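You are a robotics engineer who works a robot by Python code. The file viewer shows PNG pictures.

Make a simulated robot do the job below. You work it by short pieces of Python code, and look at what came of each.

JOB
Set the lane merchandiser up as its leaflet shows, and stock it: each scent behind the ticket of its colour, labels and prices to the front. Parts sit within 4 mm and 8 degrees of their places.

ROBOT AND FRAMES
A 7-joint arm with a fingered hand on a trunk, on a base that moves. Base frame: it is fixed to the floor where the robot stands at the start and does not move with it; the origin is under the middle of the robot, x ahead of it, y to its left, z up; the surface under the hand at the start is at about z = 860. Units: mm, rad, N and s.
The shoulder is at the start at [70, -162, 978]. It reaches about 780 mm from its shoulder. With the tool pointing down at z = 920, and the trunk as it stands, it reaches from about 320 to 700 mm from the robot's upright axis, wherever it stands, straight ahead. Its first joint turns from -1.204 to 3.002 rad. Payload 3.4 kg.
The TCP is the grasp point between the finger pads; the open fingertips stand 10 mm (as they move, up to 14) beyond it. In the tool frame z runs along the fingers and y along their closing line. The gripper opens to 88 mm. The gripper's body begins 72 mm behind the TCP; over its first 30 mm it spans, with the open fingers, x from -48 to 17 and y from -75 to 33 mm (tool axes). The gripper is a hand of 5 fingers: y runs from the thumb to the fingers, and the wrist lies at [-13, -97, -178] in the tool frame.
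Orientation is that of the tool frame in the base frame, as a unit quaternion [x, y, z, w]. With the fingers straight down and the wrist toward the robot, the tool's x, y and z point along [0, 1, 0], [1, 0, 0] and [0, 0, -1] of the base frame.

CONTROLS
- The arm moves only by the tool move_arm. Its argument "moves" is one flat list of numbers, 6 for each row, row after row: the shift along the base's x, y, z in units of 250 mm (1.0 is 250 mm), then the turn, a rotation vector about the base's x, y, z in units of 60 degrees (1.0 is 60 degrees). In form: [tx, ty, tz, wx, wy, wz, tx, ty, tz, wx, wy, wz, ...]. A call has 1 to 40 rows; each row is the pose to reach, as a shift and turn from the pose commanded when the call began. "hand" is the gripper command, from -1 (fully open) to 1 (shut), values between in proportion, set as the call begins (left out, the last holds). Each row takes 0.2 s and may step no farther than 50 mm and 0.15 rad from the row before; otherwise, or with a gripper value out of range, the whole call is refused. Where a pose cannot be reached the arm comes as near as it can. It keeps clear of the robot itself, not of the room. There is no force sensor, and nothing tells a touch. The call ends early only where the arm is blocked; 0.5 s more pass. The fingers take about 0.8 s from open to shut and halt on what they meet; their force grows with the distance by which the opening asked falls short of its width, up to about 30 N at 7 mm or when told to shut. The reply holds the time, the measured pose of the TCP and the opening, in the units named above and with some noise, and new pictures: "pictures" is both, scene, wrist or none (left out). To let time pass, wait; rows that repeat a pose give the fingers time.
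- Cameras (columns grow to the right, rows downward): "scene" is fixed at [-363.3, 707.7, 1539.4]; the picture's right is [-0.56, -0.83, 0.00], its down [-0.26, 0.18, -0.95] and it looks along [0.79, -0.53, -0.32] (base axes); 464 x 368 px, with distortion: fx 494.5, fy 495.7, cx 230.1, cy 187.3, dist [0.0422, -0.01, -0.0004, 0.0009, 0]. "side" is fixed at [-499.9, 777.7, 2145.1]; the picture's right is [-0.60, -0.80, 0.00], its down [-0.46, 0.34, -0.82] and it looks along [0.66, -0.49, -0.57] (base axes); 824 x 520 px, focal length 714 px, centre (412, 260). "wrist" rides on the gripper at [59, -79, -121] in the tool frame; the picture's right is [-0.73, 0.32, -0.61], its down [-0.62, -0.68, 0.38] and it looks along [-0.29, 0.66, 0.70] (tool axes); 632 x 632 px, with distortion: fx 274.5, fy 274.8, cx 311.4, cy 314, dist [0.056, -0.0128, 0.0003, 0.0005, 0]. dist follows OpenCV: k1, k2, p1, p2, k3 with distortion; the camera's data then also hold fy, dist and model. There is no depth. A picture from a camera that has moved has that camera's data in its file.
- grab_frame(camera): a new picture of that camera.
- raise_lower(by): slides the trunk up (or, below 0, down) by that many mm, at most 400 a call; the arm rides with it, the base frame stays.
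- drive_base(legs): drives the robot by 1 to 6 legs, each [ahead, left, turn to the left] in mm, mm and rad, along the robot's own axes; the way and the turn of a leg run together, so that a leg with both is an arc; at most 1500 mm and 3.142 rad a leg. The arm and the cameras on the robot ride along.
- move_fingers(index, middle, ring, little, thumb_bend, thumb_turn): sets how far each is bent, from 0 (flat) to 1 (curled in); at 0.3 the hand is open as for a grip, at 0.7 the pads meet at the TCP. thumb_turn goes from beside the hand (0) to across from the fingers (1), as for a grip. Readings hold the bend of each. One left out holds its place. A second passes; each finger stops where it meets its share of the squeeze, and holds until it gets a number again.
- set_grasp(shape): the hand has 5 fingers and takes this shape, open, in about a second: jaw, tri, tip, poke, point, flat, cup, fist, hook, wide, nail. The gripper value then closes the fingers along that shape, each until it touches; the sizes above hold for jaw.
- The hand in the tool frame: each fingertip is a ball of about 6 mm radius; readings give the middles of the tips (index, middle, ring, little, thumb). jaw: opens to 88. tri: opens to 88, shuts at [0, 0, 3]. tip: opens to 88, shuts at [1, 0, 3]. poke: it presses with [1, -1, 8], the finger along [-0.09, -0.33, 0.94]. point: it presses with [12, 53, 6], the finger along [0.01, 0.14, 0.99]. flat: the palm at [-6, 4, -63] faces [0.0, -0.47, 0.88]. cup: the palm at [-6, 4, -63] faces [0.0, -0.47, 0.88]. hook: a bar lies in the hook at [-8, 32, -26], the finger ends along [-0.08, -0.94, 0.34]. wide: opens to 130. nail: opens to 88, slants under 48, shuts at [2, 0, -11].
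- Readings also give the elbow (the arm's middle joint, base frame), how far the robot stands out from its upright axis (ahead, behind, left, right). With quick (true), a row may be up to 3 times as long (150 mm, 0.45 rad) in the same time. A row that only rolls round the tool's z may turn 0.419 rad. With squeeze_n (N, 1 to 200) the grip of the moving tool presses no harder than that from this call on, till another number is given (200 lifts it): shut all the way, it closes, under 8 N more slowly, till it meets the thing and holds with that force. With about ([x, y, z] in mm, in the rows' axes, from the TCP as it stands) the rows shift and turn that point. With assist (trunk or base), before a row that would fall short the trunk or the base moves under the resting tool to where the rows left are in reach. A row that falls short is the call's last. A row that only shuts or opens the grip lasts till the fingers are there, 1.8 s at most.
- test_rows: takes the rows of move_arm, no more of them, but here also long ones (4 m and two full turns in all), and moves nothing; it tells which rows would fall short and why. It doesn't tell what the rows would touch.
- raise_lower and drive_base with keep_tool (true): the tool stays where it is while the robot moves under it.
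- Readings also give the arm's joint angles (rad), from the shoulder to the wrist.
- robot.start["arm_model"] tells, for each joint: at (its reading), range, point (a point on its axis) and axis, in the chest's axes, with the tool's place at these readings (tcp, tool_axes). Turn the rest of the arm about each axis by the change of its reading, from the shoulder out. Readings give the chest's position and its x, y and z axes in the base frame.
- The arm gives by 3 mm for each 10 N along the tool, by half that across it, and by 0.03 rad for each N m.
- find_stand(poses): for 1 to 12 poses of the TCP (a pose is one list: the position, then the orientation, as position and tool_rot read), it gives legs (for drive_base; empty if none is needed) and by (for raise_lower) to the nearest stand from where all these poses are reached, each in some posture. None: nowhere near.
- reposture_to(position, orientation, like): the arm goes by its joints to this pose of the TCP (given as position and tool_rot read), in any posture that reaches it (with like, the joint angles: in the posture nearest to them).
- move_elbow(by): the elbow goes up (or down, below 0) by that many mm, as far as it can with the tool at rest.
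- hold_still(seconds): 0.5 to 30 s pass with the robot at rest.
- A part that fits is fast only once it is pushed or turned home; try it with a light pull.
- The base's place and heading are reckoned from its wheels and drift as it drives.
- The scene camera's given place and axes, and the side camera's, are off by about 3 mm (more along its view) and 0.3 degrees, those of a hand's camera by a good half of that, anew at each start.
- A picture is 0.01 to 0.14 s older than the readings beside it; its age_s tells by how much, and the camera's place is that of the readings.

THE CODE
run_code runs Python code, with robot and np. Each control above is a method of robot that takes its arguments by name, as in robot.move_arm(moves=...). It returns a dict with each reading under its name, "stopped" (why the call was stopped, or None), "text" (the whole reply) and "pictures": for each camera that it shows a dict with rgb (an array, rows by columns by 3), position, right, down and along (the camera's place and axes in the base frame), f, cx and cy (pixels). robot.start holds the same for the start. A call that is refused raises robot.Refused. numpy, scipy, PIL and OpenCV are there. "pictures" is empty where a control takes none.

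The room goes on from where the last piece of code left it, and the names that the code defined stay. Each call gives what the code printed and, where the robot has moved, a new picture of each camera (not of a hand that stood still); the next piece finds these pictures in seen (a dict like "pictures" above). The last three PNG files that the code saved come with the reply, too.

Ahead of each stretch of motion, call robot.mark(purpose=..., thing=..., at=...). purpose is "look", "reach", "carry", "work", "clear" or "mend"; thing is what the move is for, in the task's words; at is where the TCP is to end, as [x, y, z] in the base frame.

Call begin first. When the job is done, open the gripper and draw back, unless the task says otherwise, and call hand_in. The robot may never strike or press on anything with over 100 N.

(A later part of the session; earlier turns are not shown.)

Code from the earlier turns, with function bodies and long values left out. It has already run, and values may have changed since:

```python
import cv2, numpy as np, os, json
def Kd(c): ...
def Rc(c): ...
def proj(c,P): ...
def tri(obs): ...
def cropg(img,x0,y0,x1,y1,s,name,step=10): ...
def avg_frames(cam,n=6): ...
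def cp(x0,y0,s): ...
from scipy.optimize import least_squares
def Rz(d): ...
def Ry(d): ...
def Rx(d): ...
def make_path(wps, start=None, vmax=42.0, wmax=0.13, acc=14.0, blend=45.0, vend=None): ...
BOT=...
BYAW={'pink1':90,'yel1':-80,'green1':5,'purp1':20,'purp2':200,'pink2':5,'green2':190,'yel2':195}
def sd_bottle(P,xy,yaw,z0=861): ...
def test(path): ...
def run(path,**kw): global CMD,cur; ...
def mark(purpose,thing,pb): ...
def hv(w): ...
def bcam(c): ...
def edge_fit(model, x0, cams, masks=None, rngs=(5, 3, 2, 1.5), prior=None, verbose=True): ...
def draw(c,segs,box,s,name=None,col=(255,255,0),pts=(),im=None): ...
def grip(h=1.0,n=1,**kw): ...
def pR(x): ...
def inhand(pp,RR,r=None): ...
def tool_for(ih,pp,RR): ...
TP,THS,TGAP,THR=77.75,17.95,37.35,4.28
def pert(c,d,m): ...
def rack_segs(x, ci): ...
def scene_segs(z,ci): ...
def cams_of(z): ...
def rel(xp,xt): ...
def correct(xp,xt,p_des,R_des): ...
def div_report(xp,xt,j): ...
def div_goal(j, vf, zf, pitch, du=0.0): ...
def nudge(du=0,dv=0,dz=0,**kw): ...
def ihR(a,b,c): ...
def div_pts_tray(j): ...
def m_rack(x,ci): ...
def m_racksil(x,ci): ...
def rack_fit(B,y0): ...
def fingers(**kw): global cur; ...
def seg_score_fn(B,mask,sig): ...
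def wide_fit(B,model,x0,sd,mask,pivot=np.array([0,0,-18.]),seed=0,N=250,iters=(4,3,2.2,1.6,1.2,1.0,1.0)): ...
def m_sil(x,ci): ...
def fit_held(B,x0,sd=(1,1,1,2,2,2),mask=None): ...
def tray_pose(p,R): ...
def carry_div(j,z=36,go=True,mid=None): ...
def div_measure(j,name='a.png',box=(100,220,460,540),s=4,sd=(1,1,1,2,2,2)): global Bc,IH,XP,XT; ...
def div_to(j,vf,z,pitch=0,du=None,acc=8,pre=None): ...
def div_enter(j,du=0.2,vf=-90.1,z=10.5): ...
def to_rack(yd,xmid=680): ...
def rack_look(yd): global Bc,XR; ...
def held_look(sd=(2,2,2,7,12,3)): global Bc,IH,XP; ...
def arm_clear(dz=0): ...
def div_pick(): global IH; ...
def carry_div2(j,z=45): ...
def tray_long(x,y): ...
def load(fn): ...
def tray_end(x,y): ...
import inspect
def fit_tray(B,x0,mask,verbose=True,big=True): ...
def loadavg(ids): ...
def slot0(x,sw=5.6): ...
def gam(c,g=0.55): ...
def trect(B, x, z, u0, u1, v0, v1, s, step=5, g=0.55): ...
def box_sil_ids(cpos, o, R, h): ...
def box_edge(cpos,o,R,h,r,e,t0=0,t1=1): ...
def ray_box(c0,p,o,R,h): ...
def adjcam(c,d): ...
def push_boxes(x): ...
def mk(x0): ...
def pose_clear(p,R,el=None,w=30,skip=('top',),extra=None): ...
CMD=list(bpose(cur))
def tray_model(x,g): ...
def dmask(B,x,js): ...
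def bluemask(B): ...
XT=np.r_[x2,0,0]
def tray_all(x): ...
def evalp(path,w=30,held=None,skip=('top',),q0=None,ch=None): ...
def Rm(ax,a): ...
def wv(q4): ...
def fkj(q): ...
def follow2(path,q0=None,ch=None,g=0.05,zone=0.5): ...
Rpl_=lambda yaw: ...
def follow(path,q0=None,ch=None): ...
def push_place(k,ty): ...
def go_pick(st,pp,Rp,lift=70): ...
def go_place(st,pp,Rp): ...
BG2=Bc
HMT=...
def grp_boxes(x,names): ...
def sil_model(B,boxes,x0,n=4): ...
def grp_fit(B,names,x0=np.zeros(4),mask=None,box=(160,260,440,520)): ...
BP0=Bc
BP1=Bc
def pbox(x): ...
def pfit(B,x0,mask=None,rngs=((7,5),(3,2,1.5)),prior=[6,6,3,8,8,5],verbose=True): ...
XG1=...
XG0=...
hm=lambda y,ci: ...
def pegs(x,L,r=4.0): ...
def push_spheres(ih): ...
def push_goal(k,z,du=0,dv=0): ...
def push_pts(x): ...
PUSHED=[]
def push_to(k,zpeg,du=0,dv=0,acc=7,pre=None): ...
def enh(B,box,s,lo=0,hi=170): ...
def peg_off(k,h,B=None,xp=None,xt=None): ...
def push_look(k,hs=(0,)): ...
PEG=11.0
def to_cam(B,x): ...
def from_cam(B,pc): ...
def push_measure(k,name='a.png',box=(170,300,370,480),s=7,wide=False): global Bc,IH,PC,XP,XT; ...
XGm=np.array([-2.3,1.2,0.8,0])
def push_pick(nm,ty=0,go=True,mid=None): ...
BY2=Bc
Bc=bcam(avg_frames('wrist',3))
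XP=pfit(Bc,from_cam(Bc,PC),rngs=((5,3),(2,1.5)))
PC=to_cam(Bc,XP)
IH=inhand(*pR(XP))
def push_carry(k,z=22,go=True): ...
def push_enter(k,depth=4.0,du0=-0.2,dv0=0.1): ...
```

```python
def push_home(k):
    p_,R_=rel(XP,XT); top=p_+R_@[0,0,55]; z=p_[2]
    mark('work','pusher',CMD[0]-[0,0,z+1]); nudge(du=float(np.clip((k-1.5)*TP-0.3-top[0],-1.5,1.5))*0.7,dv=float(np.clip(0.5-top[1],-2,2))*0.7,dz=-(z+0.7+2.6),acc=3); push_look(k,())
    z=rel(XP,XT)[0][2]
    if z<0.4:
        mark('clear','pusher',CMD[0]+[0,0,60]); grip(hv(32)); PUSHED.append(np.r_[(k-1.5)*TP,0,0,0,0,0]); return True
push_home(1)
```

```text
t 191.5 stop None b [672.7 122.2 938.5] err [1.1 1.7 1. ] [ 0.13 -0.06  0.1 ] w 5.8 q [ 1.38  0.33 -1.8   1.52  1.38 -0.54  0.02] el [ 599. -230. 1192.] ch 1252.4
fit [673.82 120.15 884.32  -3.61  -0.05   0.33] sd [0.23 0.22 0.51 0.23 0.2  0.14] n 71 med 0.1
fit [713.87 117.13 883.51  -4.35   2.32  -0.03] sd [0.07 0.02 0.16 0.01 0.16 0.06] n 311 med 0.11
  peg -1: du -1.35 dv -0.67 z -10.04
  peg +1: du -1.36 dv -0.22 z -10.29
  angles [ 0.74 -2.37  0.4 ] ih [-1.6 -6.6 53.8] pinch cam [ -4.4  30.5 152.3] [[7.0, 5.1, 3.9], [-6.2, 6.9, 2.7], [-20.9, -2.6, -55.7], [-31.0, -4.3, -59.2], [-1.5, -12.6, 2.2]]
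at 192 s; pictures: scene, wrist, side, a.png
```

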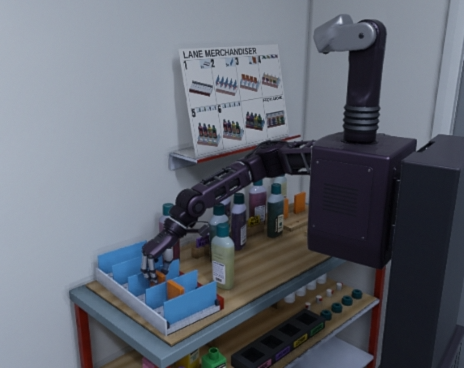

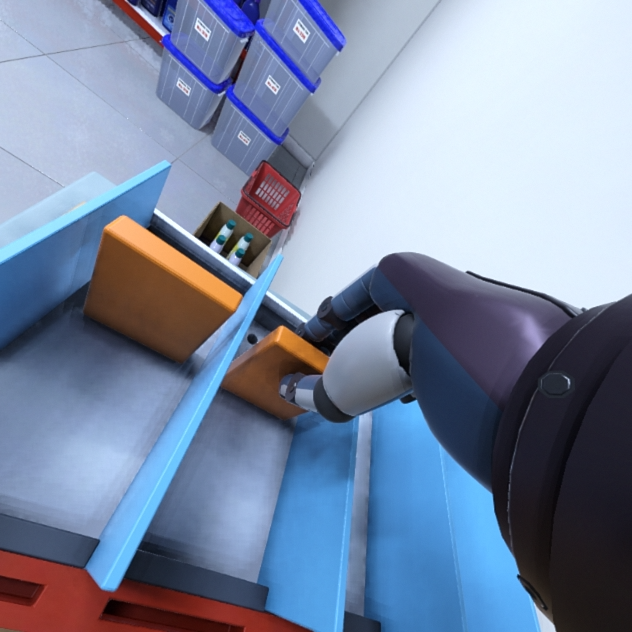

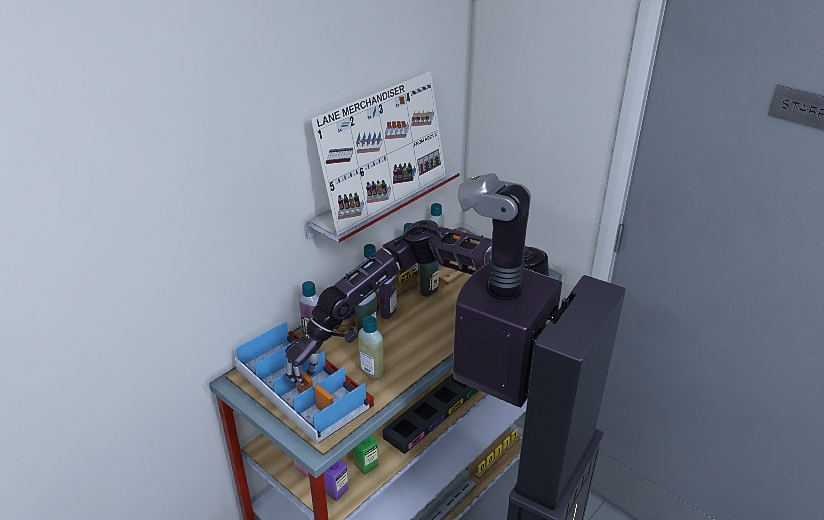

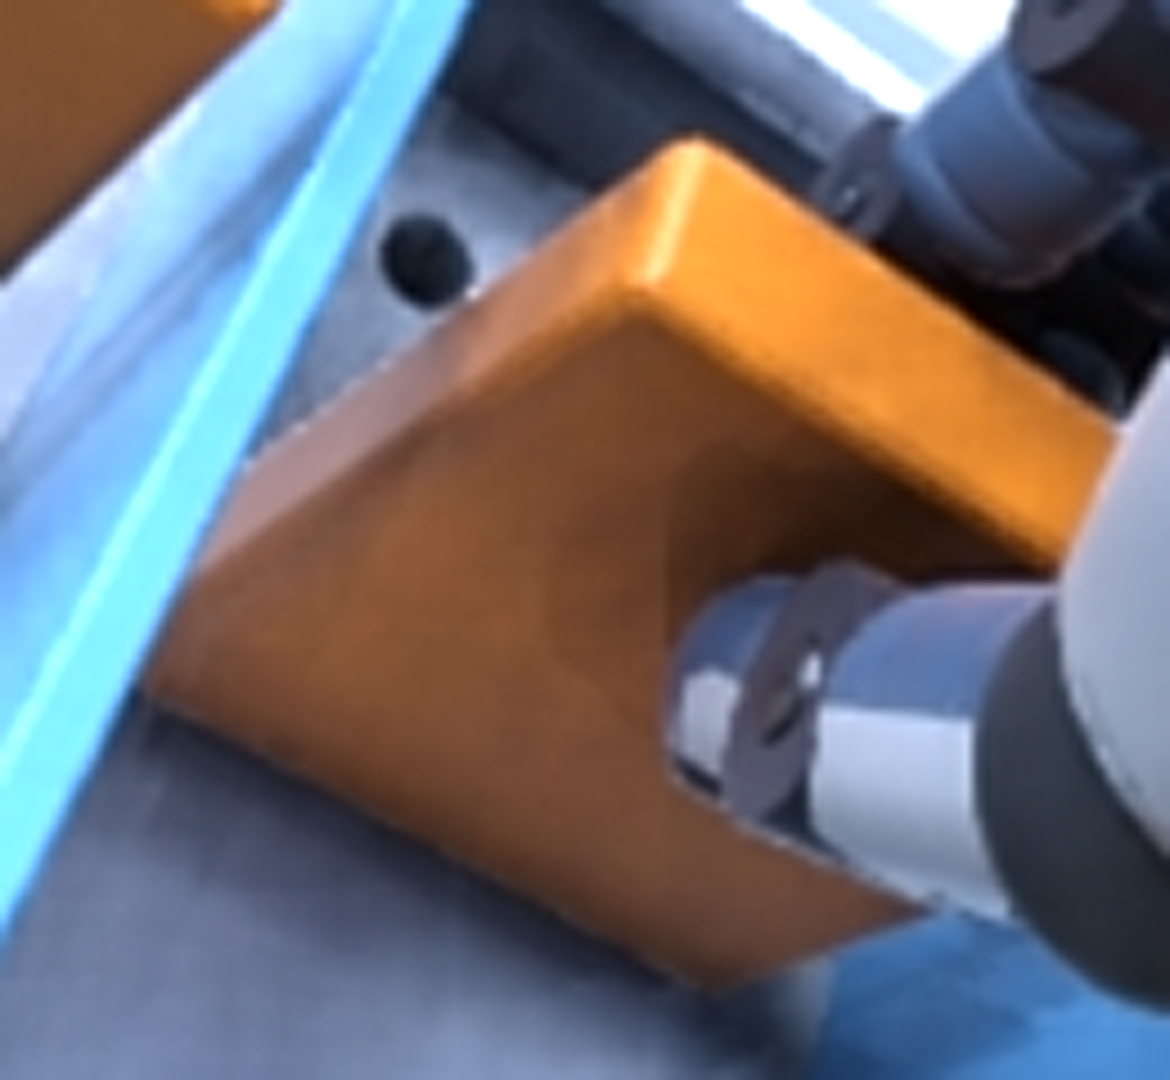

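```python
mark('clear','pusher',CMD[0]+[0,0,60]); grip(hv(30)); PUSHED.append(np.r_[(1-1.5)*TP,0,0,0,0,0])
XT=np.array([711.8,117.6,885.6,-4.27,0,0])
cropg(gam(BG2,.75)['rgb'],20,40,380,380,4,'a.png',20); cropg(gam(BY2,.75)['rgb'],220,40,490,310,5,'b.png',20)
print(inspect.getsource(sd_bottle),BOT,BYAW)
```

```text
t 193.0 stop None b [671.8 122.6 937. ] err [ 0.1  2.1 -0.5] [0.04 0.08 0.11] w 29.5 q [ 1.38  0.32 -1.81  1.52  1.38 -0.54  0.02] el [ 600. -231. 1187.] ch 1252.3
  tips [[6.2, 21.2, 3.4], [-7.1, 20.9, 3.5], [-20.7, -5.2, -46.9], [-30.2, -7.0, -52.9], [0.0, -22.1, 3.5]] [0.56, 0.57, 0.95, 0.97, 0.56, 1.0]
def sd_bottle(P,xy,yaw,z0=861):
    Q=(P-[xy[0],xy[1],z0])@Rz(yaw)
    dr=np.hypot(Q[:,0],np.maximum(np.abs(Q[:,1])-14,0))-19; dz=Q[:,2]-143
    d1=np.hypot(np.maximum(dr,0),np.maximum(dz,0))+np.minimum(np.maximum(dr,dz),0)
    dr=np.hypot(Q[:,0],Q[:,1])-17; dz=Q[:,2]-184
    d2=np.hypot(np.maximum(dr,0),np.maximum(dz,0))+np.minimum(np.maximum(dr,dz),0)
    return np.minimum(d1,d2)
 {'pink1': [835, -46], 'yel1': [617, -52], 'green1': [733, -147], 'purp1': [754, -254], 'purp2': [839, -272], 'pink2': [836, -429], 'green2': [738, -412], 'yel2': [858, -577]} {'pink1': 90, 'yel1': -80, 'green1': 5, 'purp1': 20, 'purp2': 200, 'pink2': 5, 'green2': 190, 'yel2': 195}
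at 193 s; pictures: scene, wrist, side, a.png, b.png
```

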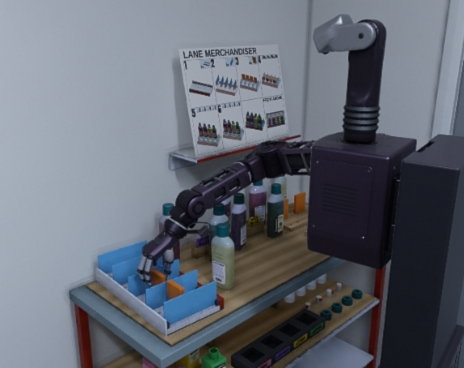

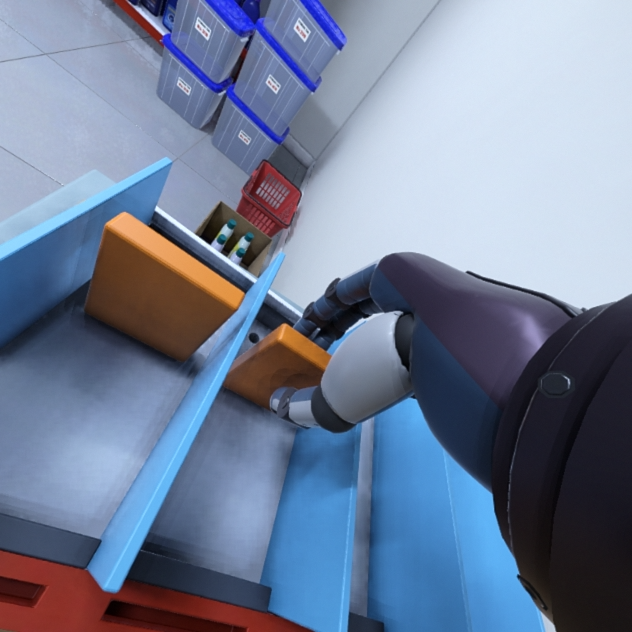

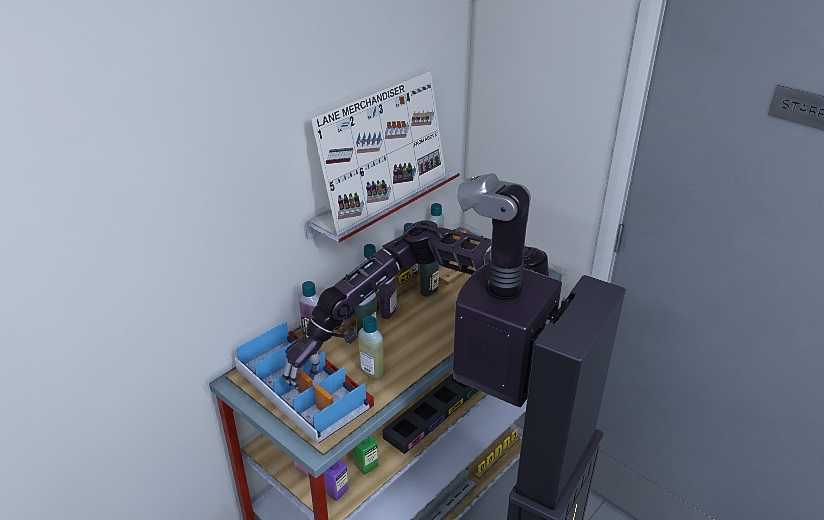

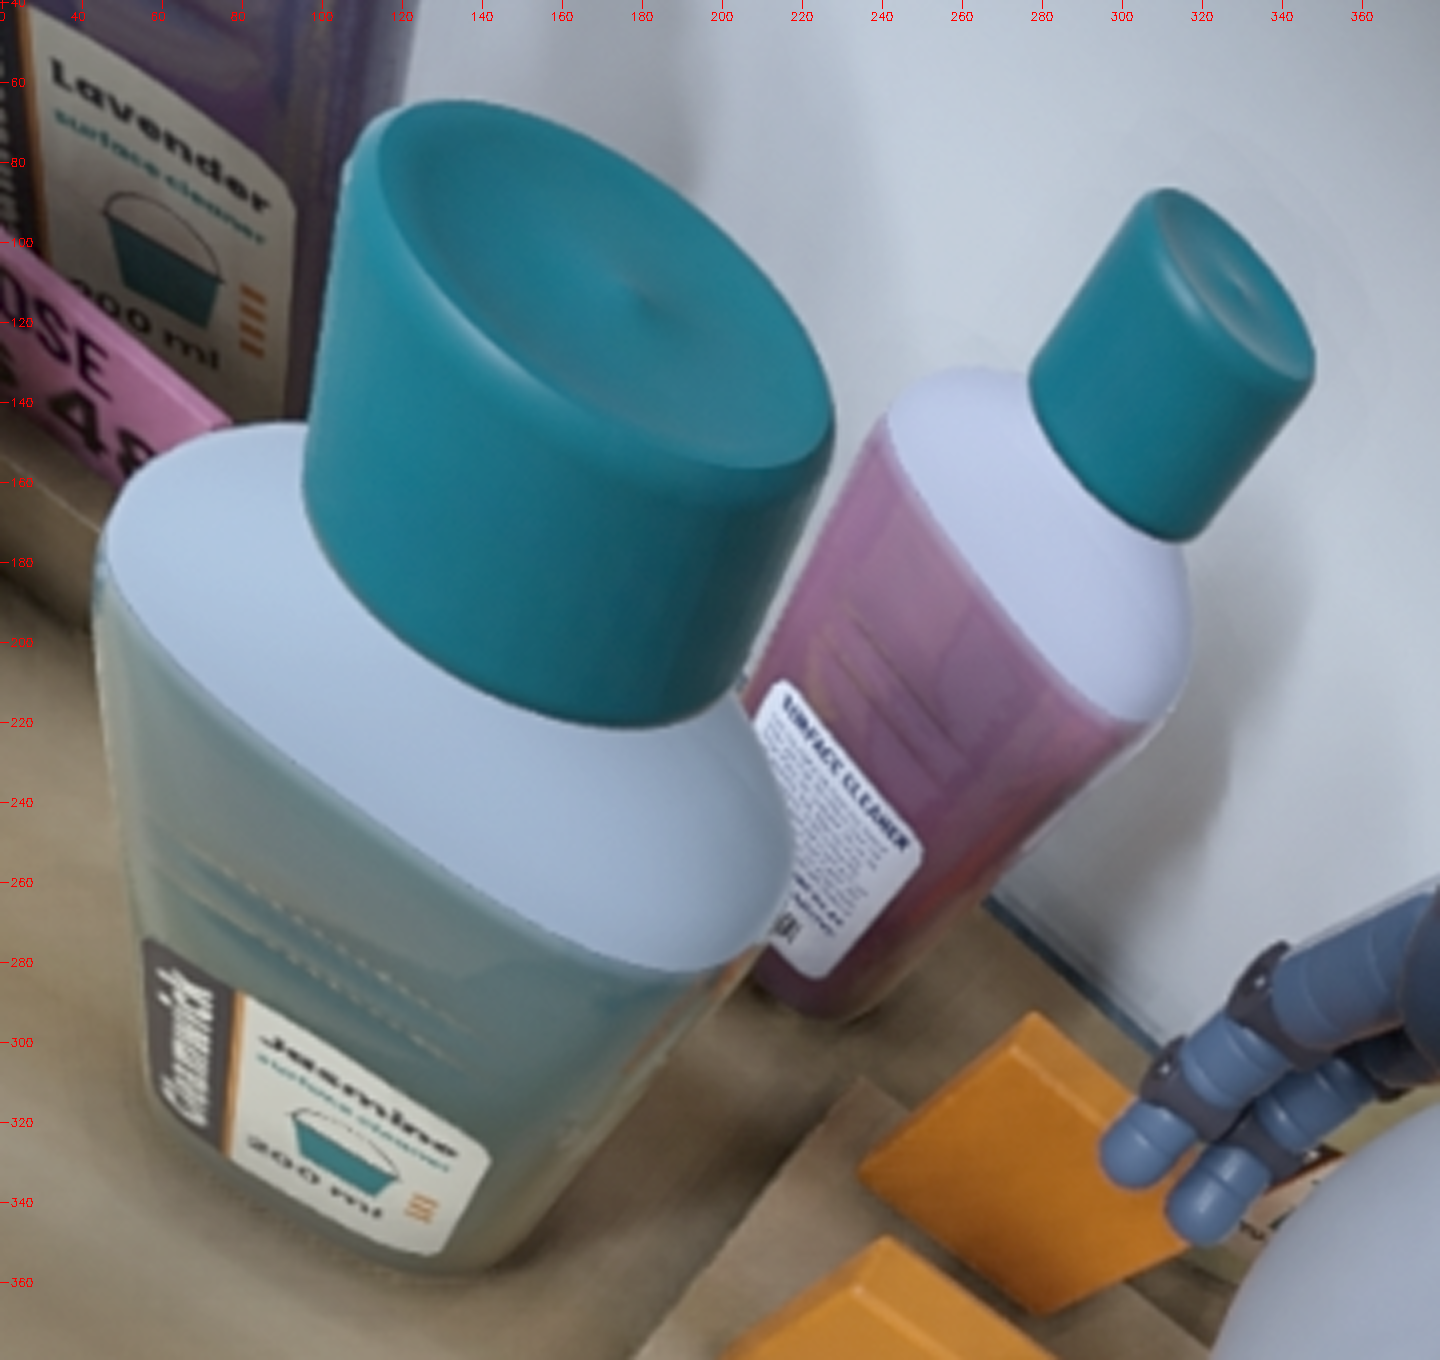

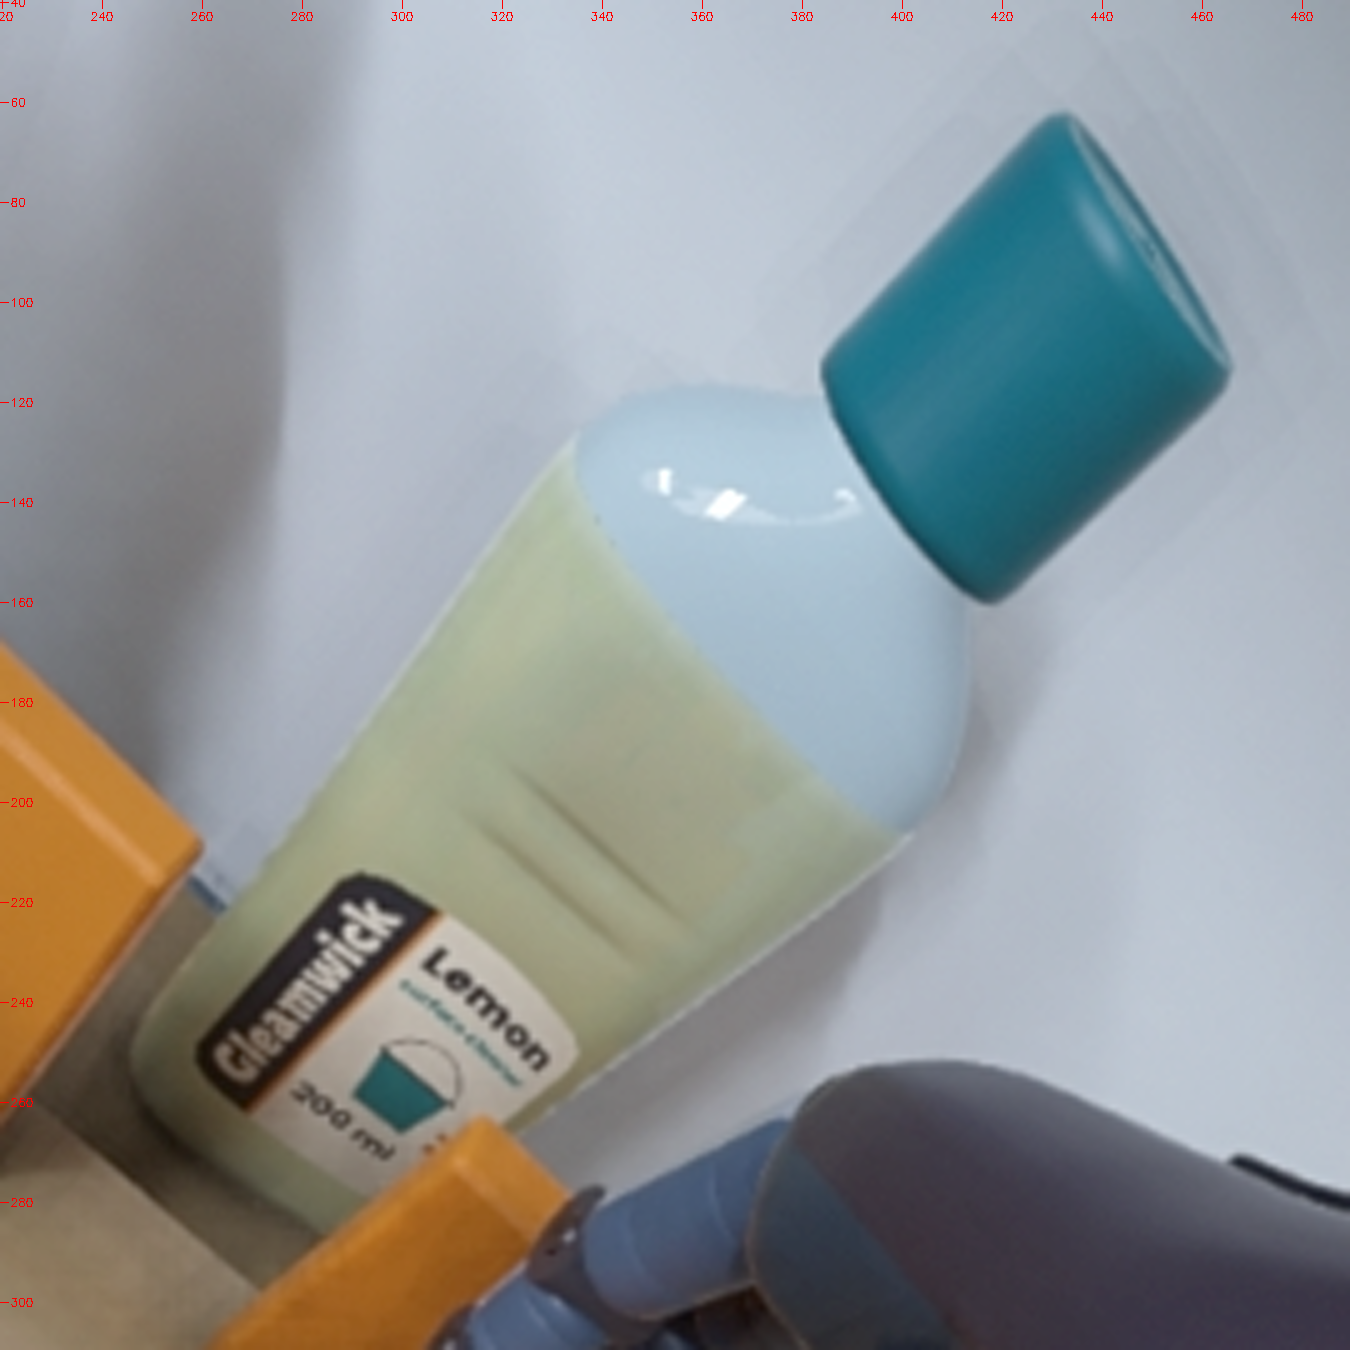

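```python
from scipy.spatial import ConvexHull
XGy=grp_fit(BY2,'BCD',XGm,HMT)
def shiftcam(B,d): o=dict(B); o['position']=B['position']+d; return o
CB=[shiftcam(BG2,XGm[:3]-[-3.36,.47,1.37]),shiftcam(BP0,XGm[:3]-XG0[:3]),shiftcam(BP1,XGm[:3]-XG1[:3]),shiftcam(BY2,XGm[:3]-XGy[:3])]
AN=np.linspace(0,2*np.pi,40,endpoint=False)
def ring(a,b,z,n=2.):
    c,s=np.cos(AN),np.sin(AN); return np.c_[b*np.sign(c)*np.abs(c)**(2/n),a*np.sign(s)*np.abs(s)**(2/n),np.full(len(AN),z)]
# bottle frame: origin at the cap's top centre, x = front normal; sh = rb,rt,hc,a,b,n,zs,H,ab,bb
def cap_pts(sh):
    rb,rt,hc=sh[:3]; return np.vstack([ring(rt-2,rt-2,0),ring(rt-.6,rt-.6,-.6),ring(rt,rt,-2),ring(rb,rb,-hc+1),ring(rb-1,rb-1,-hc)])
def body_pts(sh):
    rb,rt,hc,a,b,n,zs,H,ab,bb=sh; L=[ring(ab-5,bb-5,-H,n),ring(ab-1.5,bb-1.5,-H+1.5,n),ring(ab,bb,-H+5,n)]
    for t in np.radians([0,12,24,36,50,65,80]):
        k=np.cos(t); L.append(ring(12+(a-12)*k,12+(b-12)*k,-zs+(zs-hc-2)*np.sin(t),2+(n-2)*k))
    return np.vstack(L)
def bpose6(x): return np.array(x[:3],float),Rz(x[3])@(Rx(x[4])@Ry(x[5]) if len(x)>4 else np.eye(3))
def hull_ids(B,P):
    Q=(P-B['position'])@Rc(B).T; m=Q.mean(0); m/=np.linalg.norm(m); e1=np.cross(m,[0,1,0]); e1/=np.linalg.norm(e1); e2=np.cross(m,e1)
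    U=np.c_[Q@e1,Q@e2]/(Q@m)[:,None]; v=ConvexHull(U).vertices; return np.c_[v,np.roll(v,-1)]
def bot_world(x,sh):
    p,R=bpose6(x); return cap_pts(sh)@R.T+p,body_pts(sh)@R.T+p
def fillmask(B,P,grow=2):
    ids=hull_ids(B,P); L=np.vstack([np.linspace(P[i],P[j],6) for i,j in ids]); U=proj(B,L); U=U[U[:,0]>-5000]; m=np.zeros(B['rgb'].shape[:2],np.uint8)
    if len(U)>2: cv2.fillPoly(m,[np.int32(np.clip(U,-3000,3000))],1)
    return cv2.dilate(m,np.ones((2*grow+1,2*grow+1),np.uint8))>0
def bot_ids(B,x,sh,occ=None,body=True):
    C,Bd=bot_world(x,sh); out=[]; mc=fillmask(B,C,2); h,w=mc.shape
    for part,P in enumerate((C,Bd) if body else (C,)):
        for i,j in hull_ids(B,P):
            n=max(1,int(np.linalg.norm(P[i]-P[j])/12))
            for t in range(n):
                u=proj(B,P[i]+(P[j]-P[i])*(t+.5)/n)
                if not(3<u[0]<w-4 and 3<u[1]<h-4): continue
                if part==1 and mc[int(u[1]),int(u[0])]: continue
                if occ is not None and occ[int(u[1]),int(u[0])]: continue
                out.append((part,i,j,t/n,(t+1)/n))
    return out
def bot_segs(x,sh,ids):
    PP=bot_world(x,sh); return [(PP[k][i]+(PP[k][j]-PP[k][i])*a,PP[k][i]+(PP[k][j]-PP[k][i])*b) for k,i,j,a,b in ids]
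SHB=np.array([16.8,15.8,30,33,18.5,2.4,55,175,33,18.5])
q=cp(20,40,4)
print('green2 top',tri([(CB[0],q(632,290)),(CB[2],(196,62))]),'pink2',tri([(CB[0],q(1240,287)),(CB[2],(352,83))]),'yel2',tri([(CB[3],cp(220,40,5)(1150,243)),(CB[1],(545,227))]))
```

```text
fit [-2.37 -0.03  1.54  0.17] sd [0.05 0.03 0.05 0.03] n 232 med 0.17
green2 top (array([ 750.4, -400.9, 1034.8]), [[-1.0, -0.7], [1.1, 0.9]]) pink2 (array([ 841.9, -430.7, 1042.5]), [[0.1, 0.2], [-0.1, -0.2]]) yel2 (array([ 848.8, -568.6, 1044.6]), [[-0.0, 0.0], [0.0, -0.0]])
at 193 s; pictures: a.png
```

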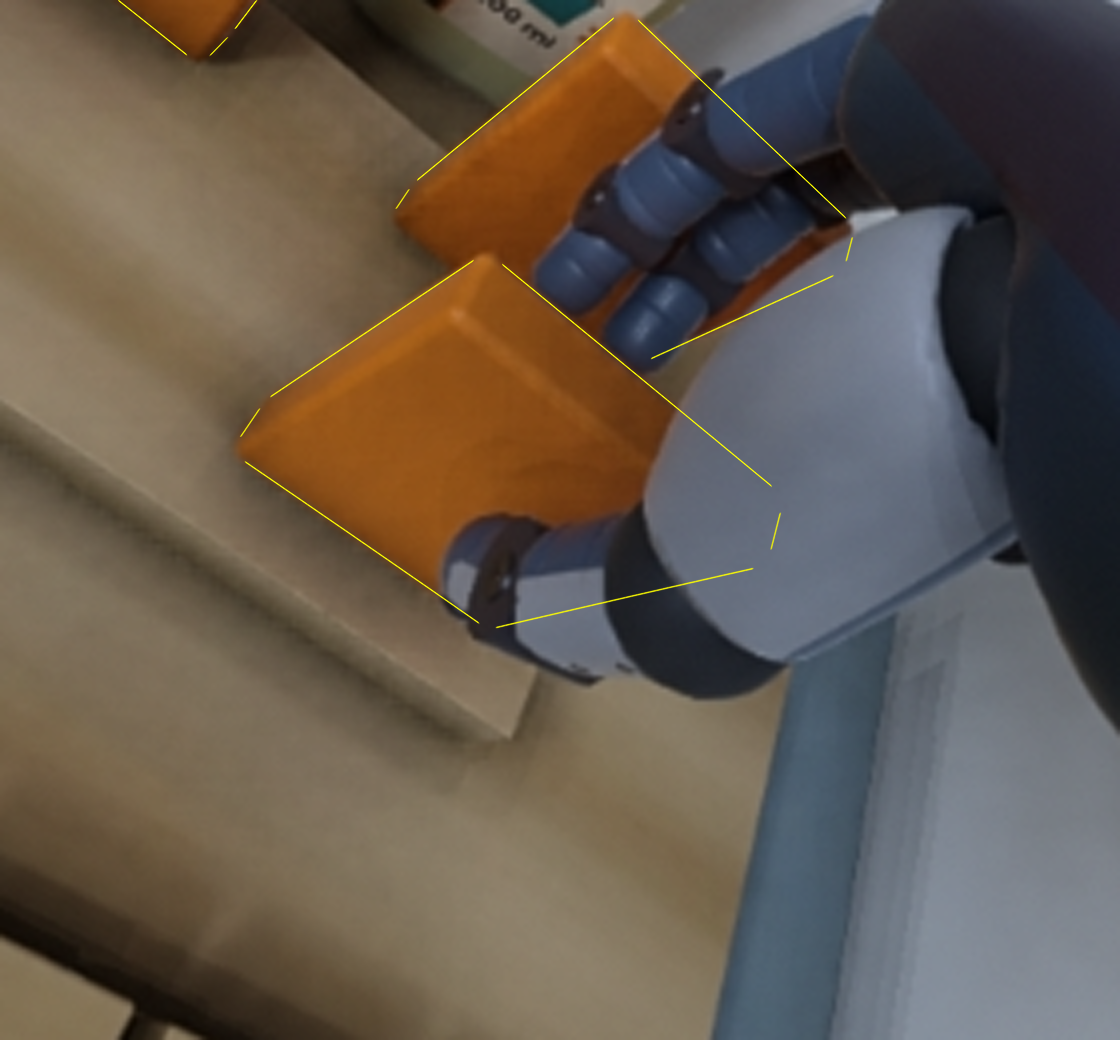

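```python
def tealness(B):
    a=cv2.GaussianBlur(B['rgb'].astype(np.float32),(0,0),0.5)+6; return (a[...,1]-a[...,0])/(a[...,1]+a[...,0])
def cap_contour(B,seed,mask=None,th=0.24):
    S=4; t=cv2.resize(tealness(B),None,fx=S,fy=S,interpolation=cv2.INTER_LINEAR); m=cv2.morphologyEx((t>th).astype(np.uint8),cv2.MORPH_OPEN,np.ones((7,7),np.uint8))
    n,lab,st,cen=cv2.connectedComponentsWithStats(m); big=[i for i in range(1,n) if st[i,4]>40*S*S*0.25]
    sx,sy=int(seed[0]*S),int(seed[1]*S); ok=0<=sx<m.shape[1] and 0<=sy<m.shape[0]
    i=lab[sy,sx] if ok and lab[sy,sx]>0 else min(big,key=lambda i:np.linalg.norm(cen[i]-[sx,sy]))
    c=max(cv2.findContours((lab==i).astype(np.uint8),cv2.RETR_EXTERNAL,cv2.CHAIN_APPROX_NONE)[0],key=len)[::6,0]; c=(c+0.5)/S-0.5
    h,w=B['rgb'].shape[:2]; k=(c[:,0]>2)&(c[:,1]>2)&(c[:,0]<w-3)&(c[:,1]<h-3)
    if mask is not None: k&=~mask[np.int32(c[:,1]+.5).clip(0,h-1),np.int32(c[:,0]+.5).clip(0,w-1)]
    return c[k]
def undist(B,U):
    K,d=Kd(B); return cv2.undistortPoints(np.array(U,float).reshape(-1,1,2),K,np.array(d,float)).reshape(-1,2)*K[0,0]
def hull_sd(B,P,Un):
    Q=(P-B['position'])@Rc(B).T; V=Q[:,:2]/Q[:,2:]*Kd(B)[0][0,0]; E=ConvexHull(V).equations; return (Un@E[:,:2].T+E[:,2]).max(1)
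obsC={'green2':[(0,(160,140)),(1,(220,50)),(2,(180,100))],'pink2':[(0,(312,130)),(1,(372,55)),(2,(333,105))],'yel2':[(1,(520,240)),(2,(475,255)),(3,(425,110))]}
CT={k:[(i,undist(CB[i],cap_contour(CB[i],s,HMT))) for i,s in v] for k,v in obsC.items()}
def resC(x):
    sh=np.r_[x[:3],SHB[3:]]; o=[]
    for j,(k,v) in enumerate(CT.items()):
        P=cap_pts(sh)+np.r_[x[4+2*j:6+2*j],x[3]]
        o+=[hull_sd(CB[i],P,U) for i,U in v]
    return np.concatenate(o)
s=least_squares(resC,[16.8,15.8,30,1043,742,-408,842,-431,849,-569],loss='cauchy',f_scale=0.7); print(s.x.round(2),np.median(np.abs(s.fun)))
SHB[:3]=s.x[:3]; ZCAP=s.x[3]
XB={k:np.r_[s.x[4+2*j:6+2*j],ZCAP,BYAW[k]] for j,k in enumerate(CT)}
draw(gam(CB[0],.75),[s_ for k in('green2','pink2') for s_ in bot_segs(XB[k],SHB,bot_ids(CB[0],XB[k],SHB))],(20,40,380,380),3.5,'a.png'); draw(gam(CB[3],.75),bot_segs(XB['yel2'],SHB,bot_ids(CB[3],XB['yel2'],SHB)),(220,40,490,310),4,'b.png');
```

```text
[  16.21   15.2    28.34 1044.95  735.51 -408.    835.13 -430.74  849.92 -568.77] 0.385470074842754
at 193 s; pictures: a.png, b.png
```

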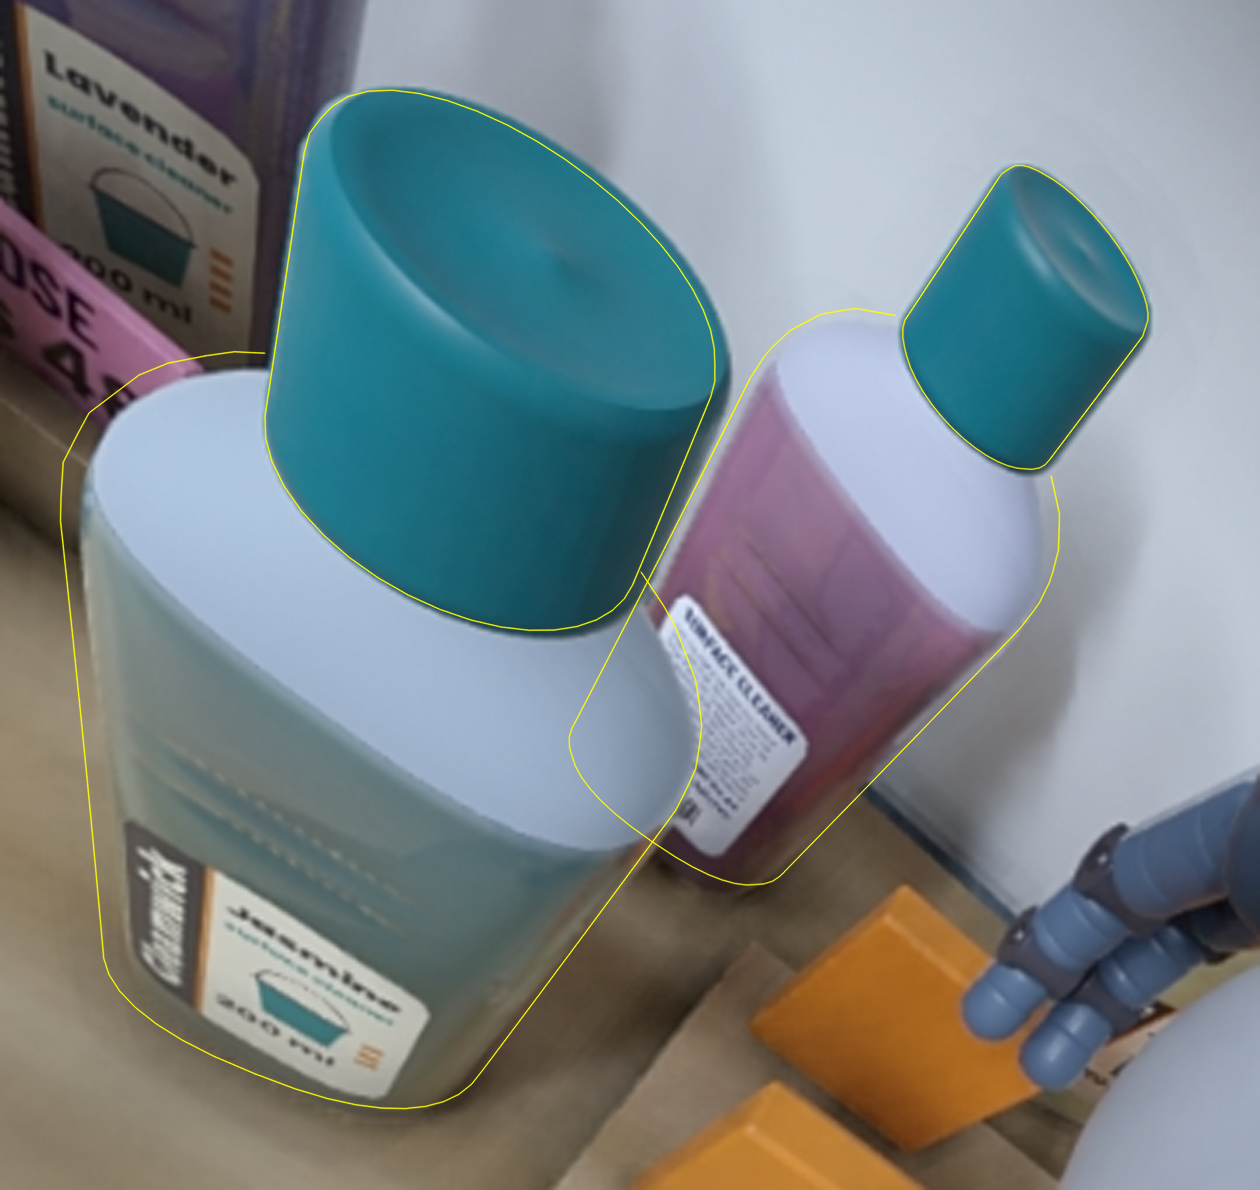

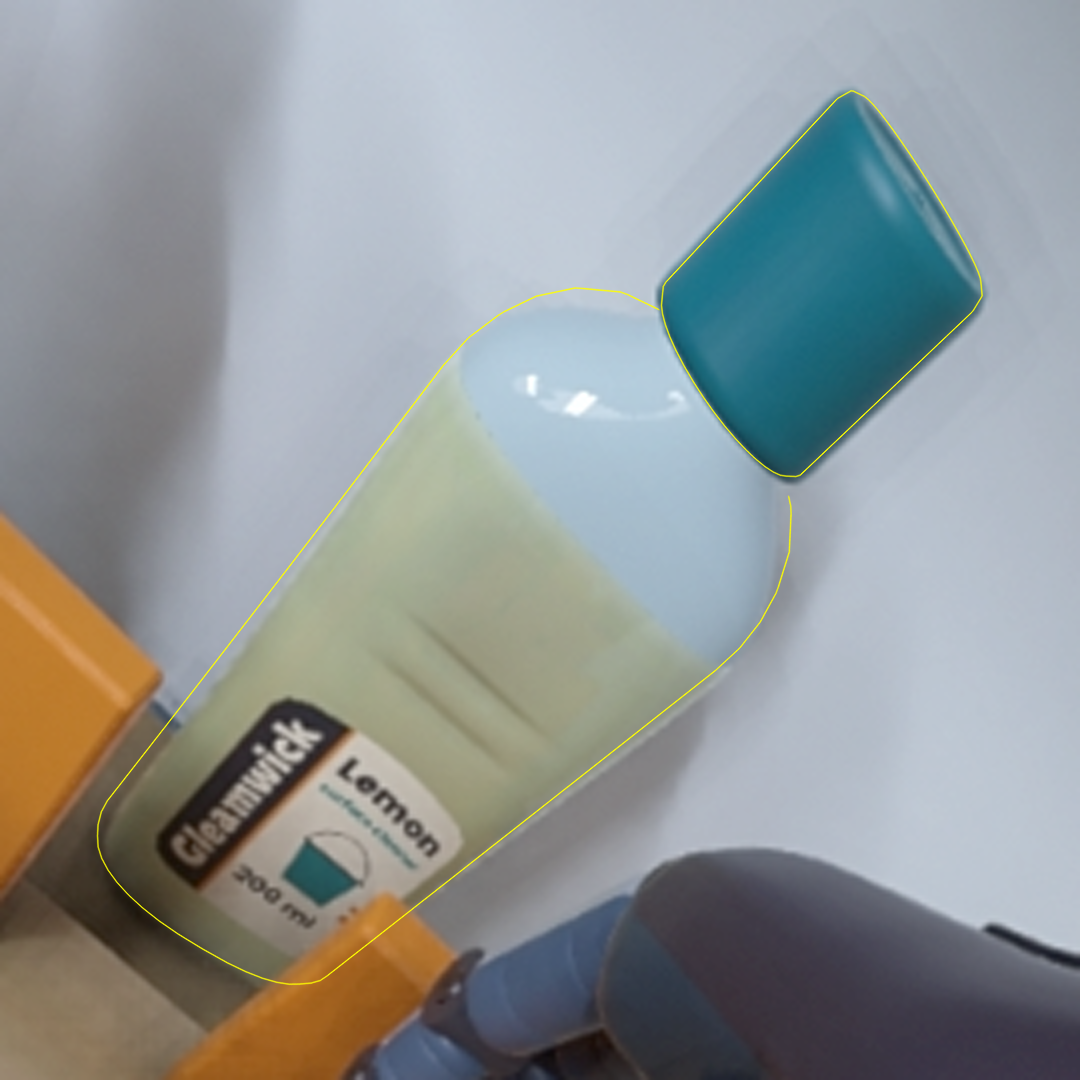

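```python
def body_pts(sh):
    rb,rt,hc,a,b,n,zs,H,ab,bb,ex=sh; L=[ring(ab-5,bb-5,-H,n),ring(ab-1.5,bb-1.5,-H+1.5,n),ring(ab,bb,-H+5,n)]
    for t in np.linspace(0,1,9):
        k=1-t**ex; L.append(ring(13+(a-13)*k,13+(b-13)*k,-zs+(zs-hc-1.5)*t,2+(n-2)*k))
    return np.vstack(L)
def orangemask(B):
    a=B['rgb'].astype(int); m=((a[...,0]-a[...,2]>70)&(a[...,0]>1.45*a[...,1])).astype(np.uint8); m=cv2.morphologyEx(m,cv2.MORPH_OPEN,np.ones((5,5),np.uint8)); return cv2.dilate(m,np.ones((9,9),np.uint8))>0
names=list(XB); sh=np.r_[SHB[:3]+[.3,.3,.4],32,18,2.3,60,177,31,17.5,2.5]
x=np.r_[sh,ZCAP,np.concatenate([[XB[k][0],XB[k][1],XB[k][3]] for k in names]),np.zeros(12)]
def unpack(x,ci): 
    d=x[21+3*ci:24+3*ci]; return {k:np.r_[x[12+3*j]+d[0],x[13+3*j]+d[1],x[11]+d[2],x[14+3*j]] for j,k in enumerate(names)}
vis={0:['green2','pink2'],1:['green2','pink2','yel2'],2:['green2','pink2'],3:['pink2','yel2']}
OM=[HMT|orangemask(B) for B in CB]
for it,rg in enumerate([(7,5),(4,3),(3,2),(2,1.5)]):
    IDS={}
    for ci,B in enumerate(CB):
        P=unpack(x,ci); g=bot_world(P['green2'],x[:11]); og=(fillmask(B,g[0],3)|fillmask(B,g[1],3)) if ci<3 else np.zeros((632,632),bool)
        IDS[ci]=[(k,bot_ids(B,P[k],x[:11],OM[ci]|(og if k=='pink2' else False))) for k in vis[ci]]
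    mod=lambda x,ci:[s_ for k,ids in IDS[ci] for s_ in bot_segs(unpack(x,ci)[k],x[:11],ids)]
    x[21:]*=0.5
    x=edge_fit(mod,x,CB,OM,rngs=rg,prior=[1,1,2,2,2,.3,5,5,2,2,1,2]+[3,3,10]*3+[.15]*12,verbose=it==3)
SHB=x[:11].copy(); ZCAP=x[11]
draw(gam(CB[0],.75),mod(x,0),(20,40,380,380),3.5,'a.png'); draw(gam(CB[3],.75),mod(x,3),(60,0,490,310),3,'b.png');
```

```text
fit [  17.08   16.22   28.36   33.2    13.1     3.67   71.51  183.38   29.39   12.34    3.96 1044.75  736.43 -408.26  186.61  835.81 -430.91   -7.83  851.59 -569.69  185.4    -0.05   -0.06   -0.09
   -0.31   -0.16    0.26    0.07    0.09   -0.      0.45    0.46   -0.2 ] sd [0.03 0.03 0.04 0.06 0.22 0.08 0.37 0.34 0.08 0.13 0.05 0.1  0.15 0.14 0.22 0.29 0.11 0.22 0.31 0.14 0.49 0.08 0.09 0.07 0.09 0.09 0.09 0.09 0.09 0.07 0.13 0.12 0.09] n 2109 med 0.24
at 193 s; pictures: a.png, b.png
```

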